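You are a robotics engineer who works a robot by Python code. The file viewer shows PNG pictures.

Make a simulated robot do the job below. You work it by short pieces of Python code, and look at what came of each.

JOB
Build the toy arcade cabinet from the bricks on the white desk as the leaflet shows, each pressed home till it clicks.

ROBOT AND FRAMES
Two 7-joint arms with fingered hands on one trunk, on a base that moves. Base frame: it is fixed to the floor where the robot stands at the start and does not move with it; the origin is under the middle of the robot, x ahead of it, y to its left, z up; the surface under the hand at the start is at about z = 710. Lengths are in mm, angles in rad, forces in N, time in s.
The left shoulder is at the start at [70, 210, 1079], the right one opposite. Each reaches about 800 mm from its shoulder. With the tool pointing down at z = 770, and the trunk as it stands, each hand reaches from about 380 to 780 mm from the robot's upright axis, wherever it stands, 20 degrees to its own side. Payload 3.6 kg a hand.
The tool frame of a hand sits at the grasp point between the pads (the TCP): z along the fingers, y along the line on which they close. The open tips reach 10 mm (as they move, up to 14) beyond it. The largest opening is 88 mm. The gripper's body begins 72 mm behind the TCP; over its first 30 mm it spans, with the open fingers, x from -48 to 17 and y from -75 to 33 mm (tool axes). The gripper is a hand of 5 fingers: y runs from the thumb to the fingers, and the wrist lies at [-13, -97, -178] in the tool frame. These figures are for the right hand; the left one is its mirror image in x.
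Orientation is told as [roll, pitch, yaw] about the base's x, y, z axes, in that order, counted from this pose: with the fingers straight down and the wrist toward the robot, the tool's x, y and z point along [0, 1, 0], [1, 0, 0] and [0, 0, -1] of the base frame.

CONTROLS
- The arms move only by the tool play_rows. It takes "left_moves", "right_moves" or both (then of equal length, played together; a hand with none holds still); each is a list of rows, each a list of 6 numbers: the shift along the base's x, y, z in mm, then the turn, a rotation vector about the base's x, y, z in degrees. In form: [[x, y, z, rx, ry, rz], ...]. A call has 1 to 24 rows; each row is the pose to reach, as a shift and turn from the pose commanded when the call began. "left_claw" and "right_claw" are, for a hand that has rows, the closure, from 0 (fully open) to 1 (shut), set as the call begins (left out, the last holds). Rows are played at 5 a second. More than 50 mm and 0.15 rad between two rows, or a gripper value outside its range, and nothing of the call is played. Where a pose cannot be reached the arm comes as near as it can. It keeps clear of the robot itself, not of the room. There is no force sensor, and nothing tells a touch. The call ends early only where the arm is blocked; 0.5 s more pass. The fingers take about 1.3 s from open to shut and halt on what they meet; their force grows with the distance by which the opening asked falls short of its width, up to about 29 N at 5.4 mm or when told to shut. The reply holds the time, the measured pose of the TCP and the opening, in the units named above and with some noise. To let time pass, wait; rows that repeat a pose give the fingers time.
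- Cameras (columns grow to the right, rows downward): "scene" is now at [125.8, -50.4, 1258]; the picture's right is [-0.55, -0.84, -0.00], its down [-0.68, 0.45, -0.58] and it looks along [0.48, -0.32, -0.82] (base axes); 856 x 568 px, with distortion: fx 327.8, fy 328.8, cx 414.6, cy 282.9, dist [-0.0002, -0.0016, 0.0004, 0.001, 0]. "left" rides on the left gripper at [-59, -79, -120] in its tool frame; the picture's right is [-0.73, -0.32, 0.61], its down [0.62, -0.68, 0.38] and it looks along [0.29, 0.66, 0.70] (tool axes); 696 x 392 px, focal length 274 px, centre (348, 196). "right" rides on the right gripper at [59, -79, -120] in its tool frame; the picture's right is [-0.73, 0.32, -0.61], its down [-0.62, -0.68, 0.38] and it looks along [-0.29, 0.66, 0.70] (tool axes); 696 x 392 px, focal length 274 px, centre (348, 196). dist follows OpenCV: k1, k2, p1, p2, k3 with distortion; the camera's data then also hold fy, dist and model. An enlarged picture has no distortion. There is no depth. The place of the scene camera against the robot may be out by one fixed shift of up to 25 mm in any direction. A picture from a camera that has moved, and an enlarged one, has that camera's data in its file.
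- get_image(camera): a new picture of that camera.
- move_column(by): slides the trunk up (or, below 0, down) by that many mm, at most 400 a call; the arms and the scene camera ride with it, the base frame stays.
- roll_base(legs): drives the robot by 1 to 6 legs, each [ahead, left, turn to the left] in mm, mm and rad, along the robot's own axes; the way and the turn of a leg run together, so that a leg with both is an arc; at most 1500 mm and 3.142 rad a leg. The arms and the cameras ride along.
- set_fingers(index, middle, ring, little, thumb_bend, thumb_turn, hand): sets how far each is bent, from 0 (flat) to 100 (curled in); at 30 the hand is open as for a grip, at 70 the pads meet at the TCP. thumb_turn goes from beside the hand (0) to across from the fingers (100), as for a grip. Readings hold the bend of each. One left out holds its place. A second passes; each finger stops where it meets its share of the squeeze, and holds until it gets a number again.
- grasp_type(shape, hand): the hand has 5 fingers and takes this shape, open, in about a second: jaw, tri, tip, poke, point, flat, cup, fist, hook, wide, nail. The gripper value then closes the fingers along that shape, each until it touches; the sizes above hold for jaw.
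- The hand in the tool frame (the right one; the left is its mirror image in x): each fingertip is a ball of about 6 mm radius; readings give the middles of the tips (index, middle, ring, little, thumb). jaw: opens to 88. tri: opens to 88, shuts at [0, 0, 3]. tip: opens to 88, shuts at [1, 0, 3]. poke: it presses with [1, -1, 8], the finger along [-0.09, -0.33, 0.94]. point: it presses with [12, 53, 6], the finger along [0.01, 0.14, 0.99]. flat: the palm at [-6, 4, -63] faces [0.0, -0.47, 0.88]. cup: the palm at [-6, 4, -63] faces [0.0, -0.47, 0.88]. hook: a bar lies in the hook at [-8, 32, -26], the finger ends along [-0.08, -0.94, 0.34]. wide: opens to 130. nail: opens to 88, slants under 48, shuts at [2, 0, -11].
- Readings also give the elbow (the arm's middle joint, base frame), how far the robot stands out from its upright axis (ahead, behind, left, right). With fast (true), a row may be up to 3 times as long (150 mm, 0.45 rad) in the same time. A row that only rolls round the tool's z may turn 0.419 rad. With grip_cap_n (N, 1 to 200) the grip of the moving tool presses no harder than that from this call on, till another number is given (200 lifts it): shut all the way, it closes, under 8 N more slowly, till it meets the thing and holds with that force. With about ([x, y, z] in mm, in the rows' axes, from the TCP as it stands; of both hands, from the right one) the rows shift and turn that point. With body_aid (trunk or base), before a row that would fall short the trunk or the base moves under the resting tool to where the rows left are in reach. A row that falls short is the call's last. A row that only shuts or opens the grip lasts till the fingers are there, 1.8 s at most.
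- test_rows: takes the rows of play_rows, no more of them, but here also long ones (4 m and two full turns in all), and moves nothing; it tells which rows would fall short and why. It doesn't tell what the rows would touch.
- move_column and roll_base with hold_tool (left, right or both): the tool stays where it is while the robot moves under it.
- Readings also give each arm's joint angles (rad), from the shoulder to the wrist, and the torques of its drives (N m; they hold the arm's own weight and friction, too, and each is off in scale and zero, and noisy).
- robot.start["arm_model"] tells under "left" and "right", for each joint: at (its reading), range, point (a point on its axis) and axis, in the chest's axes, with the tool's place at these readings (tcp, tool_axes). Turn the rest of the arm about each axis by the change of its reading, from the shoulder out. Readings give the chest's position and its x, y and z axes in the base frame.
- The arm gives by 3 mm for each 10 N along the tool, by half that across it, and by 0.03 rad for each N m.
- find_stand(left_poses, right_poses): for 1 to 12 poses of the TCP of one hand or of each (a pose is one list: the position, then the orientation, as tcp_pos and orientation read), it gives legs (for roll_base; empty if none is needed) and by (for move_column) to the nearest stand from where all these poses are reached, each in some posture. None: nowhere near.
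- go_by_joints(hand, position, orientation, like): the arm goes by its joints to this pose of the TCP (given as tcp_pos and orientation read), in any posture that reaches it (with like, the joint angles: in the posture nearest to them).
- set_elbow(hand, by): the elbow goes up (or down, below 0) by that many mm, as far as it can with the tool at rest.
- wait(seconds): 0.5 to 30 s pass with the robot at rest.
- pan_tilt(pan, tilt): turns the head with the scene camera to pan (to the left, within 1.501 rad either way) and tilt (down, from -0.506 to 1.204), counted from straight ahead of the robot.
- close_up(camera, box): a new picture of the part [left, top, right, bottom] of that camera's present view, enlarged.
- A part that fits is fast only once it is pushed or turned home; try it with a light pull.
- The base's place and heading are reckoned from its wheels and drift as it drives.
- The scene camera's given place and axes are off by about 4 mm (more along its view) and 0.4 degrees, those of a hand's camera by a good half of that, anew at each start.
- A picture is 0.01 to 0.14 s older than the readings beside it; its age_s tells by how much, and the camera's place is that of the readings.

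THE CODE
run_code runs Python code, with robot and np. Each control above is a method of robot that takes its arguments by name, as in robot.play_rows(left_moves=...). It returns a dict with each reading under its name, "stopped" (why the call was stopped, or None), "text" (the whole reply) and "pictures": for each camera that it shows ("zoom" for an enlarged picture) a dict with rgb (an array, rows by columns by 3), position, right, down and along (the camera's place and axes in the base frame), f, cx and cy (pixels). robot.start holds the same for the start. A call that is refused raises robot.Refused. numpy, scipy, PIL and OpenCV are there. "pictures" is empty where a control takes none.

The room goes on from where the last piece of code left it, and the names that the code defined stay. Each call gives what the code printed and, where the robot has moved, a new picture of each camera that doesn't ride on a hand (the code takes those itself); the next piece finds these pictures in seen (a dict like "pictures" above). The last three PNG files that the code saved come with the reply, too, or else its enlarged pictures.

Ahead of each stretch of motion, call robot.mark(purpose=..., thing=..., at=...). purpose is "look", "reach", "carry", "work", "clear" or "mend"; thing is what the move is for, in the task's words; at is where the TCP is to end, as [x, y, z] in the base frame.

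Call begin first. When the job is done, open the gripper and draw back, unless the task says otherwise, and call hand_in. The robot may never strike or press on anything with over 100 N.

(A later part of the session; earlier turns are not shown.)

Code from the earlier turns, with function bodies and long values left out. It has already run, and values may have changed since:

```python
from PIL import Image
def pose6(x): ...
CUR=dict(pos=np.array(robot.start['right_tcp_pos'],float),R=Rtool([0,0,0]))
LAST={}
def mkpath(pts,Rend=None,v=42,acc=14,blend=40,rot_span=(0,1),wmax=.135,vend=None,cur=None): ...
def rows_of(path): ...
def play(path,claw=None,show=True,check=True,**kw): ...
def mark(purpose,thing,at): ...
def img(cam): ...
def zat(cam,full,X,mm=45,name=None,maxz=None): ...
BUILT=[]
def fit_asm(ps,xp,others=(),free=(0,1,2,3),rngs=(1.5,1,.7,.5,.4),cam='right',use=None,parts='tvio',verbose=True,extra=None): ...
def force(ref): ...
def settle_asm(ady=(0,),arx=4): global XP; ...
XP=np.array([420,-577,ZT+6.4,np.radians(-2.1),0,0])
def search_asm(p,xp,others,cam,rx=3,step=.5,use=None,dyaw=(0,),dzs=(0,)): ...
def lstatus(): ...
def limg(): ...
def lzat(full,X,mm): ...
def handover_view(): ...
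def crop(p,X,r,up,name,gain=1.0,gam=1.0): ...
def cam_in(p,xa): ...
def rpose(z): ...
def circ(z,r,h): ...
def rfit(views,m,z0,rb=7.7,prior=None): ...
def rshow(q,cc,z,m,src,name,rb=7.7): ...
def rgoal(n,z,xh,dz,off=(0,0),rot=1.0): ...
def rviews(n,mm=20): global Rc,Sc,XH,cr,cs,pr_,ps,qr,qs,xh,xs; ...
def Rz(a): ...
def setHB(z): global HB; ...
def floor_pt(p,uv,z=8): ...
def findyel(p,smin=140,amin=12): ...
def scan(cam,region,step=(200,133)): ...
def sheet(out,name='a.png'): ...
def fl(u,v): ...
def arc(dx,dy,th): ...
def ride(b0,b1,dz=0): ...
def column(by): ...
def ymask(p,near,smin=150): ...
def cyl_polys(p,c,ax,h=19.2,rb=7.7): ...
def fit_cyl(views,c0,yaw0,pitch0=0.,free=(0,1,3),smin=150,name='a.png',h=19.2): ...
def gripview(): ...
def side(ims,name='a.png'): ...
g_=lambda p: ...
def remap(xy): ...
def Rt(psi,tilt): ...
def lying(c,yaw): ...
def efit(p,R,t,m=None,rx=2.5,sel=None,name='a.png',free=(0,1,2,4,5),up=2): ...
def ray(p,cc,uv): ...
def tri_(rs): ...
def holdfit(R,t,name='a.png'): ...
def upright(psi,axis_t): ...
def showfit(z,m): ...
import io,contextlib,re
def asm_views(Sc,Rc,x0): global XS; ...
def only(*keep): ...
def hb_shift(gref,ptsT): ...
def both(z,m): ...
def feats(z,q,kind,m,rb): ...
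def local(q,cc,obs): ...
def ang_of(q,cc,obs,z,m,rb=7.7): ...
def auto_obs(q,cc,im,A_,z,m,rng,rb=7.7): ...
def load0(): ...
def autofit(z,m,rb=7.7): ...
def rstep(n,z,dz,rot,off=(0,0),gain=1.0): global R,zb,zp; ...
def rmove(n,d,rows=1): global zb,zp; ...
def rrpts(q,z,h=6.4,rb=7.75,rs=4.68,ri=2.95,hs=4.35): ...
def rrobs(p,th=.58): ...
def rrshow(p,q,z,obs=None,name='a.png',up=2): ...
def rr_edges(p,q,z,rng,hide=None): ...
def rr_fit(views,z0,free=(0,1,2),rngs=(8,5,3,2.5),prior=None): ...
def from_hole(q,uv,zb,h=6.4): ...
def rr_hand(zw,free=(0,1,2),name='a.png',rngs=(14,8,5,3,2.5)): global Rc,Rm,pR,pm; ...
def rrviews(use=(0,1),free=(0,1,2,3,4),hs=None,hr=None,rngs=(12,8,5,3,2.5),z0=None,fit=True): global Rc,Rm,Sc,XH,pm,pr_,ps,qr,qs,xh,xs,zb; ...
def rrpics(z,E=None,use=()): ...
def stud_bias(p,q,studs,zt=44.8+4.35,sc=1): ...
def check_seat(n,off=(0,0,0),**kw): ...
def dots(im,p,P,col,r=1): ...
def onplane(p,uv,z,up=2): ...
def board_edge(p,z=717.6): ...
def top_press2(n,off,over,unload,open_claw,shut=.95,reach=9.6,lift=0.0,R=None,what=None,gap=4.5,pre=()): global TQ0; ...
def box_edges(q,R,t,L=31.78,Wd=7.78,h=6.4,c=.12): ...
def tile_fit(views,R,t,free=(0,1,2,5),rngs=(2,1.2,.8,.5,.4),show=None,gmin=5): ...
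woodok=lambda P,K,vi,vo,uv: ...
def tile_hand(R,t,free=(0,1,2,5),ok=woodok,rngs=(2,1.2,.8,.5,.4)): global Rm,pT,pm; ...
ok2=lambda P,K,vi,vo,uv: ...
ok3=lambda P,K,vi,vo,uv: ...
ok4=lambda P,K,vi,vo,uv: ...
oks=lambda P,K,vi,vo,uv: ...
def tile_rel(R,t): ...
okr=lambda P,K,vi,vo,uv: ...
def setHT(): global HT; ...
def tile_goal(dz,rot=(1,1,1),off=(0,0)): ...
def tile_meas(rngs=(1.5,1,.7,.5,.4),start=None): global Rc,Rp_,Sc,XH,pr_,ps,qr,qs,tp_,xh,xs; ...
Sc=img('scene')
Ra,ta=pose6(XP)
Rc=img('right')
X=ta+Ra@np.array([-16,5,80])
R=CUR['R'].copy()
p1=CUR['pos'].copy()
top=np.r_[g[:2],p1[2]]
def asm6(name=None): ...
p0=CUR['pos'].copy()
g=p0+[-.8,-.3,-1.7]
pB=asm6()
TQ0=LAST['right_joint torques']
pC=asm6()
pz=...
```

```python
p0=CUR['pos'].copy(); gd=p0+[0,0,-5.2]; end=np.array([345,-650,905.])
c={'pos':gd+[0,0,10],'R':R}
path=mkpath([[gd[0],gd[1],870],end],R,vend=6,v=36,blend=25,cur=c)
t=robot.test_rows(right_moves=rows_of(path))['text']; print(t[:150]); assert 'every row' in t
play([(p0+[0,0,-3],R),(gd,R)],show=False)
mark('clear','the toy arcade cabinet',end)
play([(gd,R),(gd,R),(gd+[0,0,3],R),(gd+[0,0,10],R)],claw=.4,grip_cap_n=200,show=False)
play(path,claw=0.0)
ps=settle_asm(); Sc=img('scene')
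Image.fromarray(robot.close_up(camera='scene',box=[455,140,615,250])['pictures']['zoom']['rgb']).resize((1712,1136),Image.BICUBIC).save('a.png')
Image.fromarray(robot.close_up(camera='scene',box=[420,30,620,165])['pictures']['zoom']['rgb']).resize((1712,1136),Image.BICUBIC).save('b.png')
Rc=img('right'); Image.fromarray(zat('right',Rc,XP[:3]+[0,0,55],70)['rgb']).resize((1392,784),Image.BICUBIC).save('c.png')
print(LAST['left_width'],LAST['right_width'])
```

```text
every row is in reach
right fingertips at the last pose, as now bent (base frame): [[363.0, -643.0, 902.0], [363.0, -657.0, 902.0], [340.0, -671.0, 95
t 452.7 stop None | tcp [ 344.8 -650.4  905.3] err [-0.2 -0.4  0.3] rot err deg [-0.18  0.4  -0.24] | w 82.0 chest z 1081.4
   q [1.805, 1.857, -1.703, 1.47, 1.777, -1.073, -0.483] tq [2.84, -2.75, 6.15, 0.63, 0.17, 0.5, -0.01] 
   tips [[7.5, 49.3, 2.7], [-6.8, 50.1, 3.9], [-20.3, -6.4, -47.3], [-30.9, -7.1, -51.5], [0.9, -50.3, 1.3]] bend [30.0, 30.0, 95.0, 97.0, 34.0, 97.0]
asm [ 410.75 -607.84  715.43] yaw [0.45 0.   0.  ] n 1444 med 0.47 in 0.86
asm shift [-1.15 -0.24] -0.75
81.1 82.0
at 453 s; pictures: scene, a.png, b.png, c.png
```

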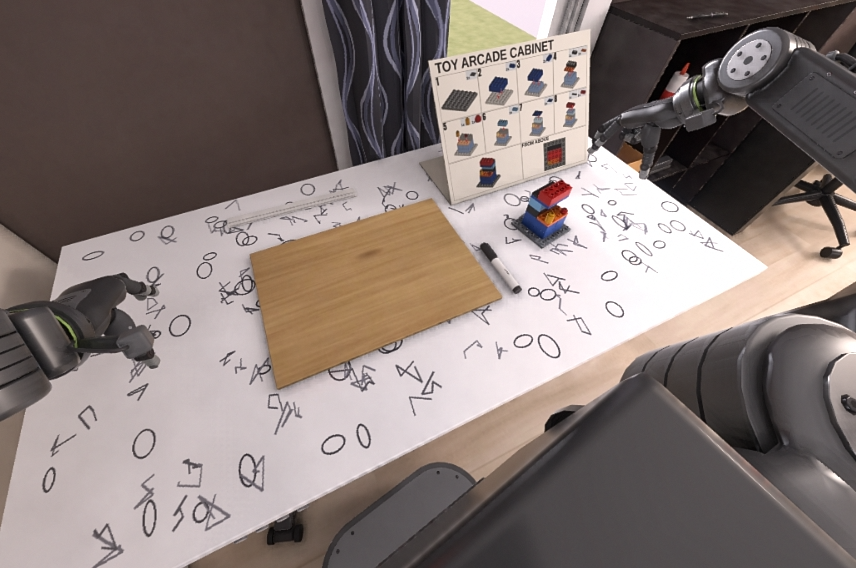

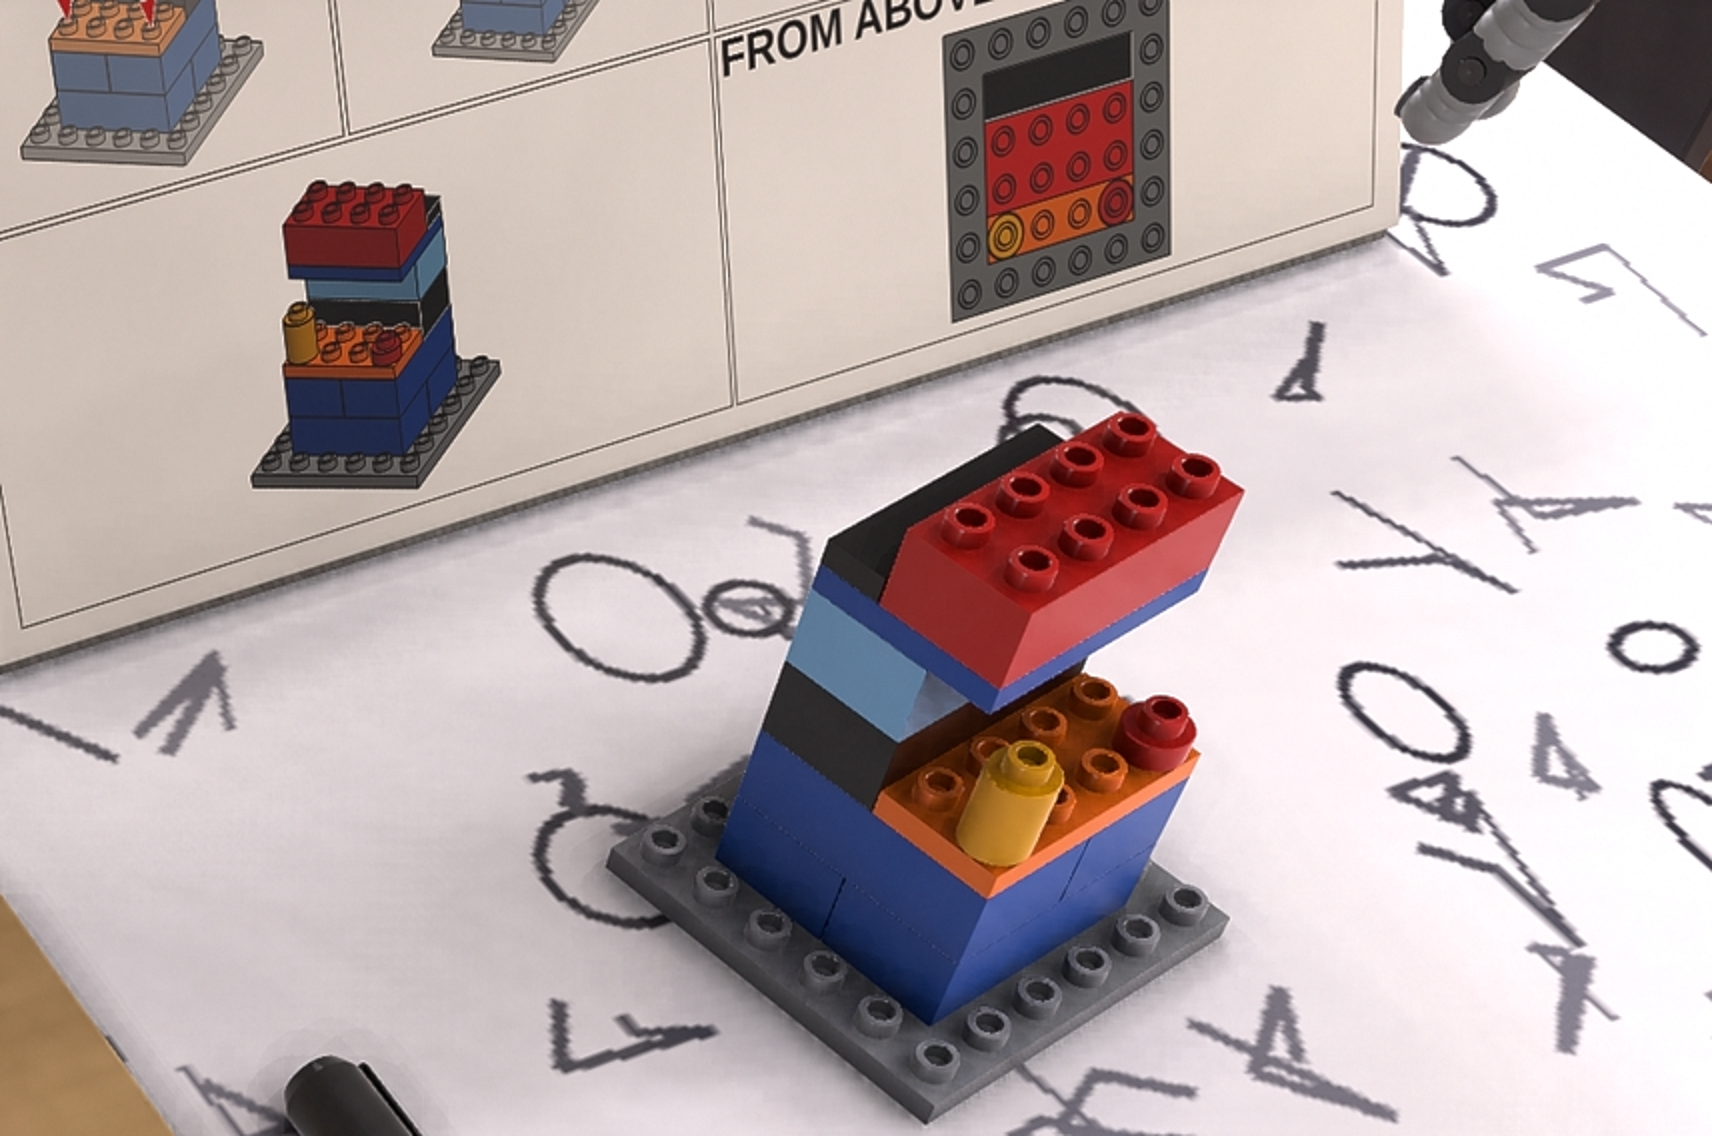

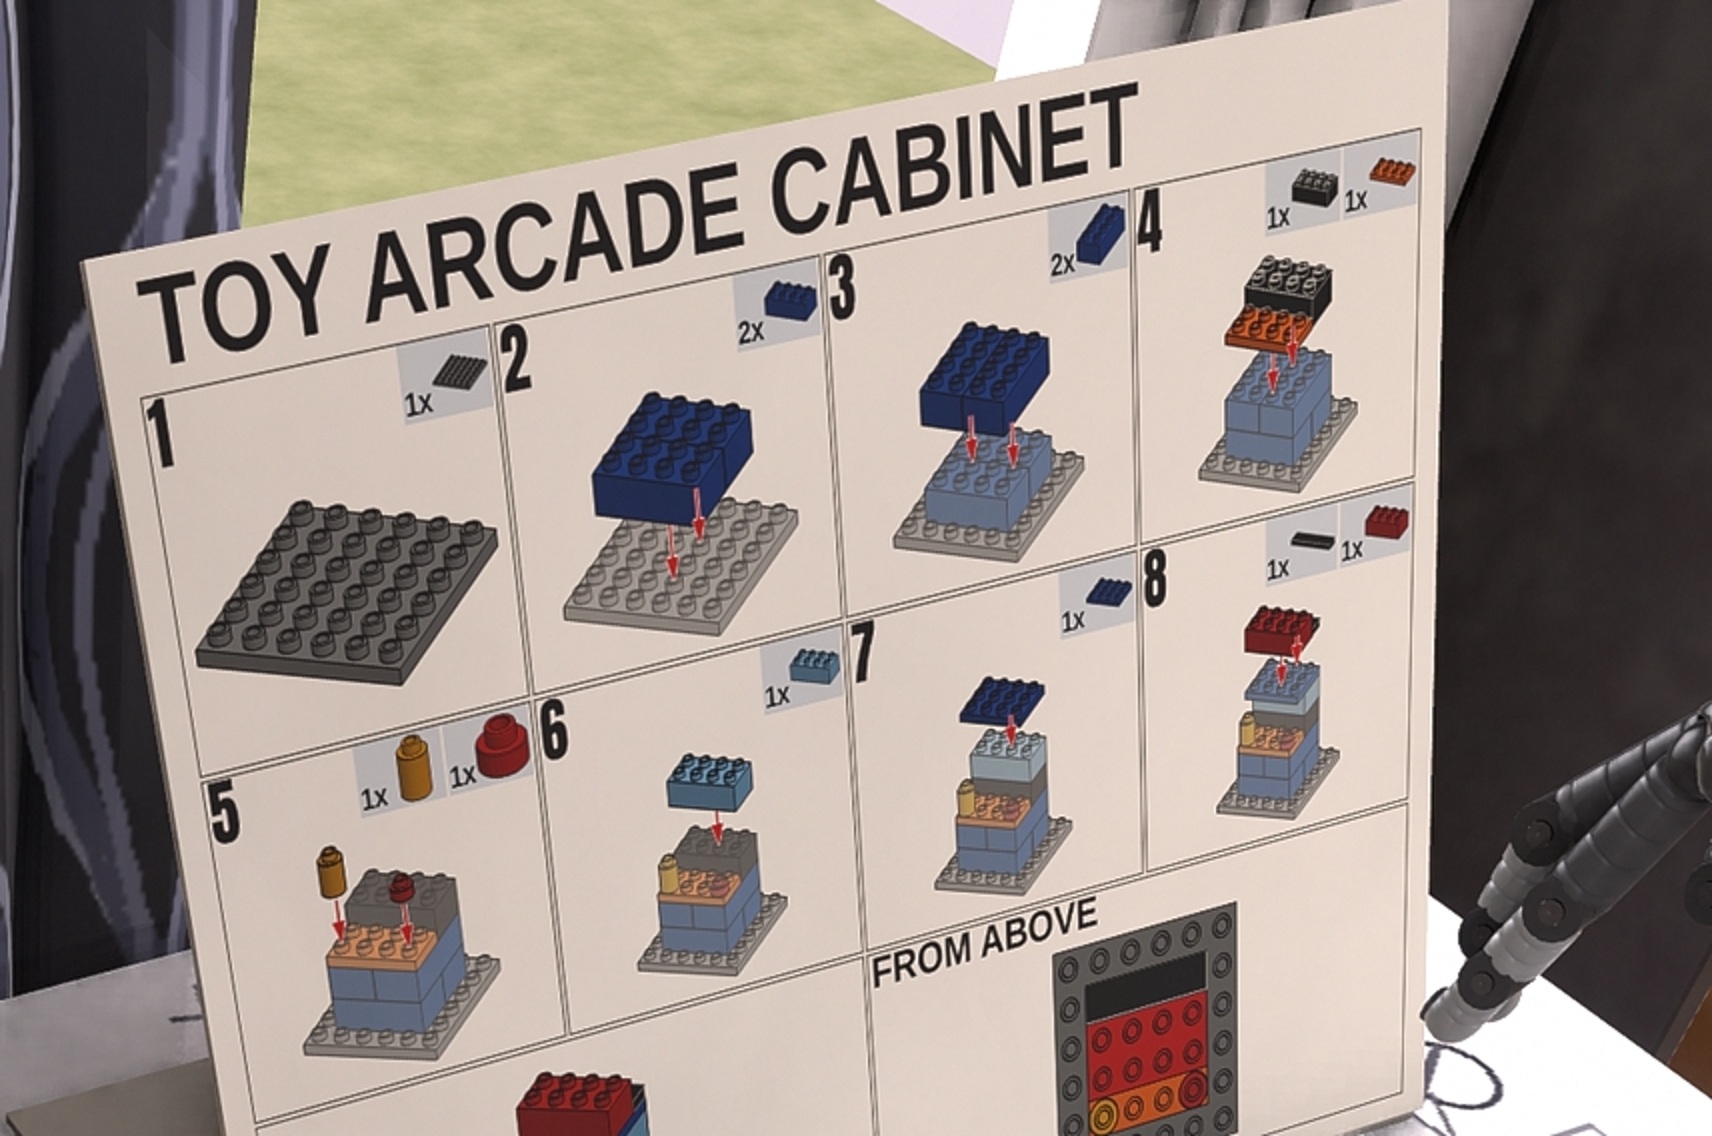

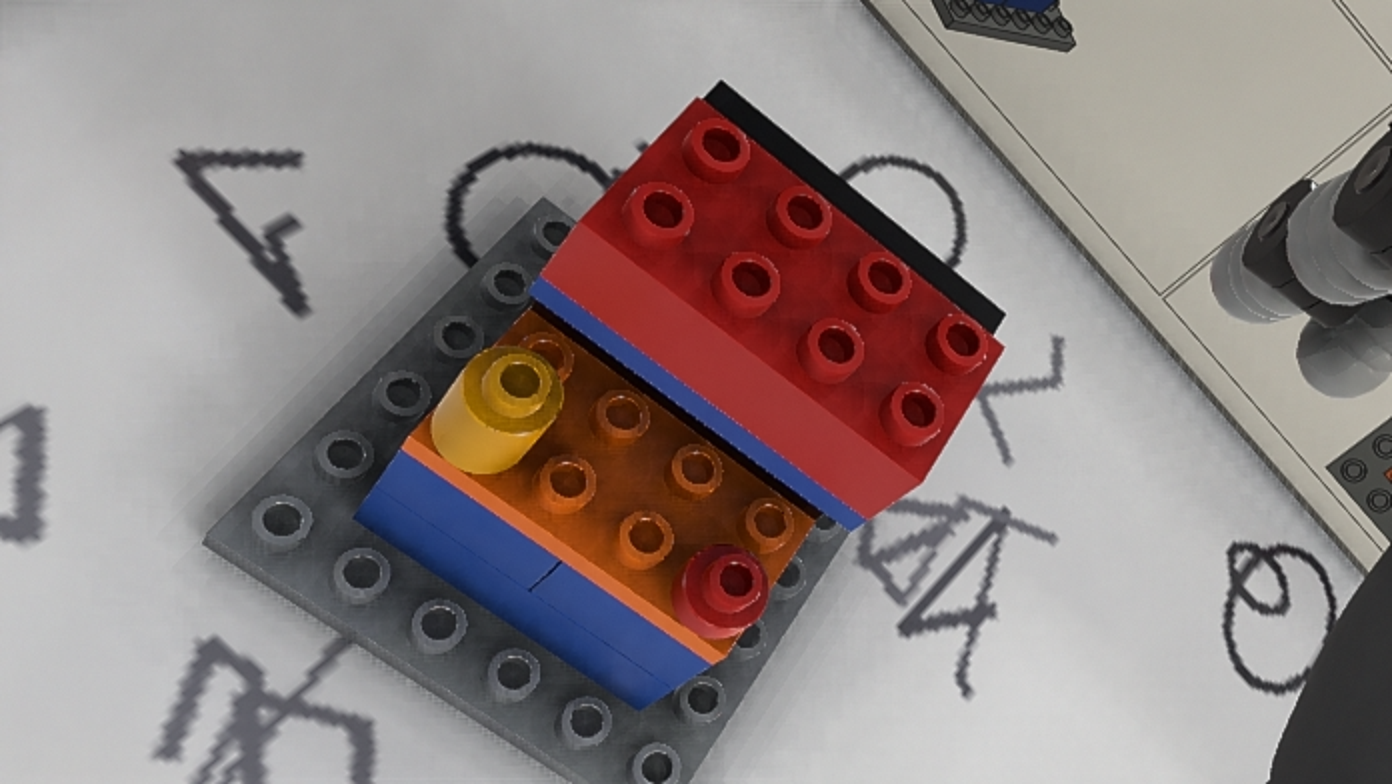

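Request:
hand_in()

```text
Handed in.
```

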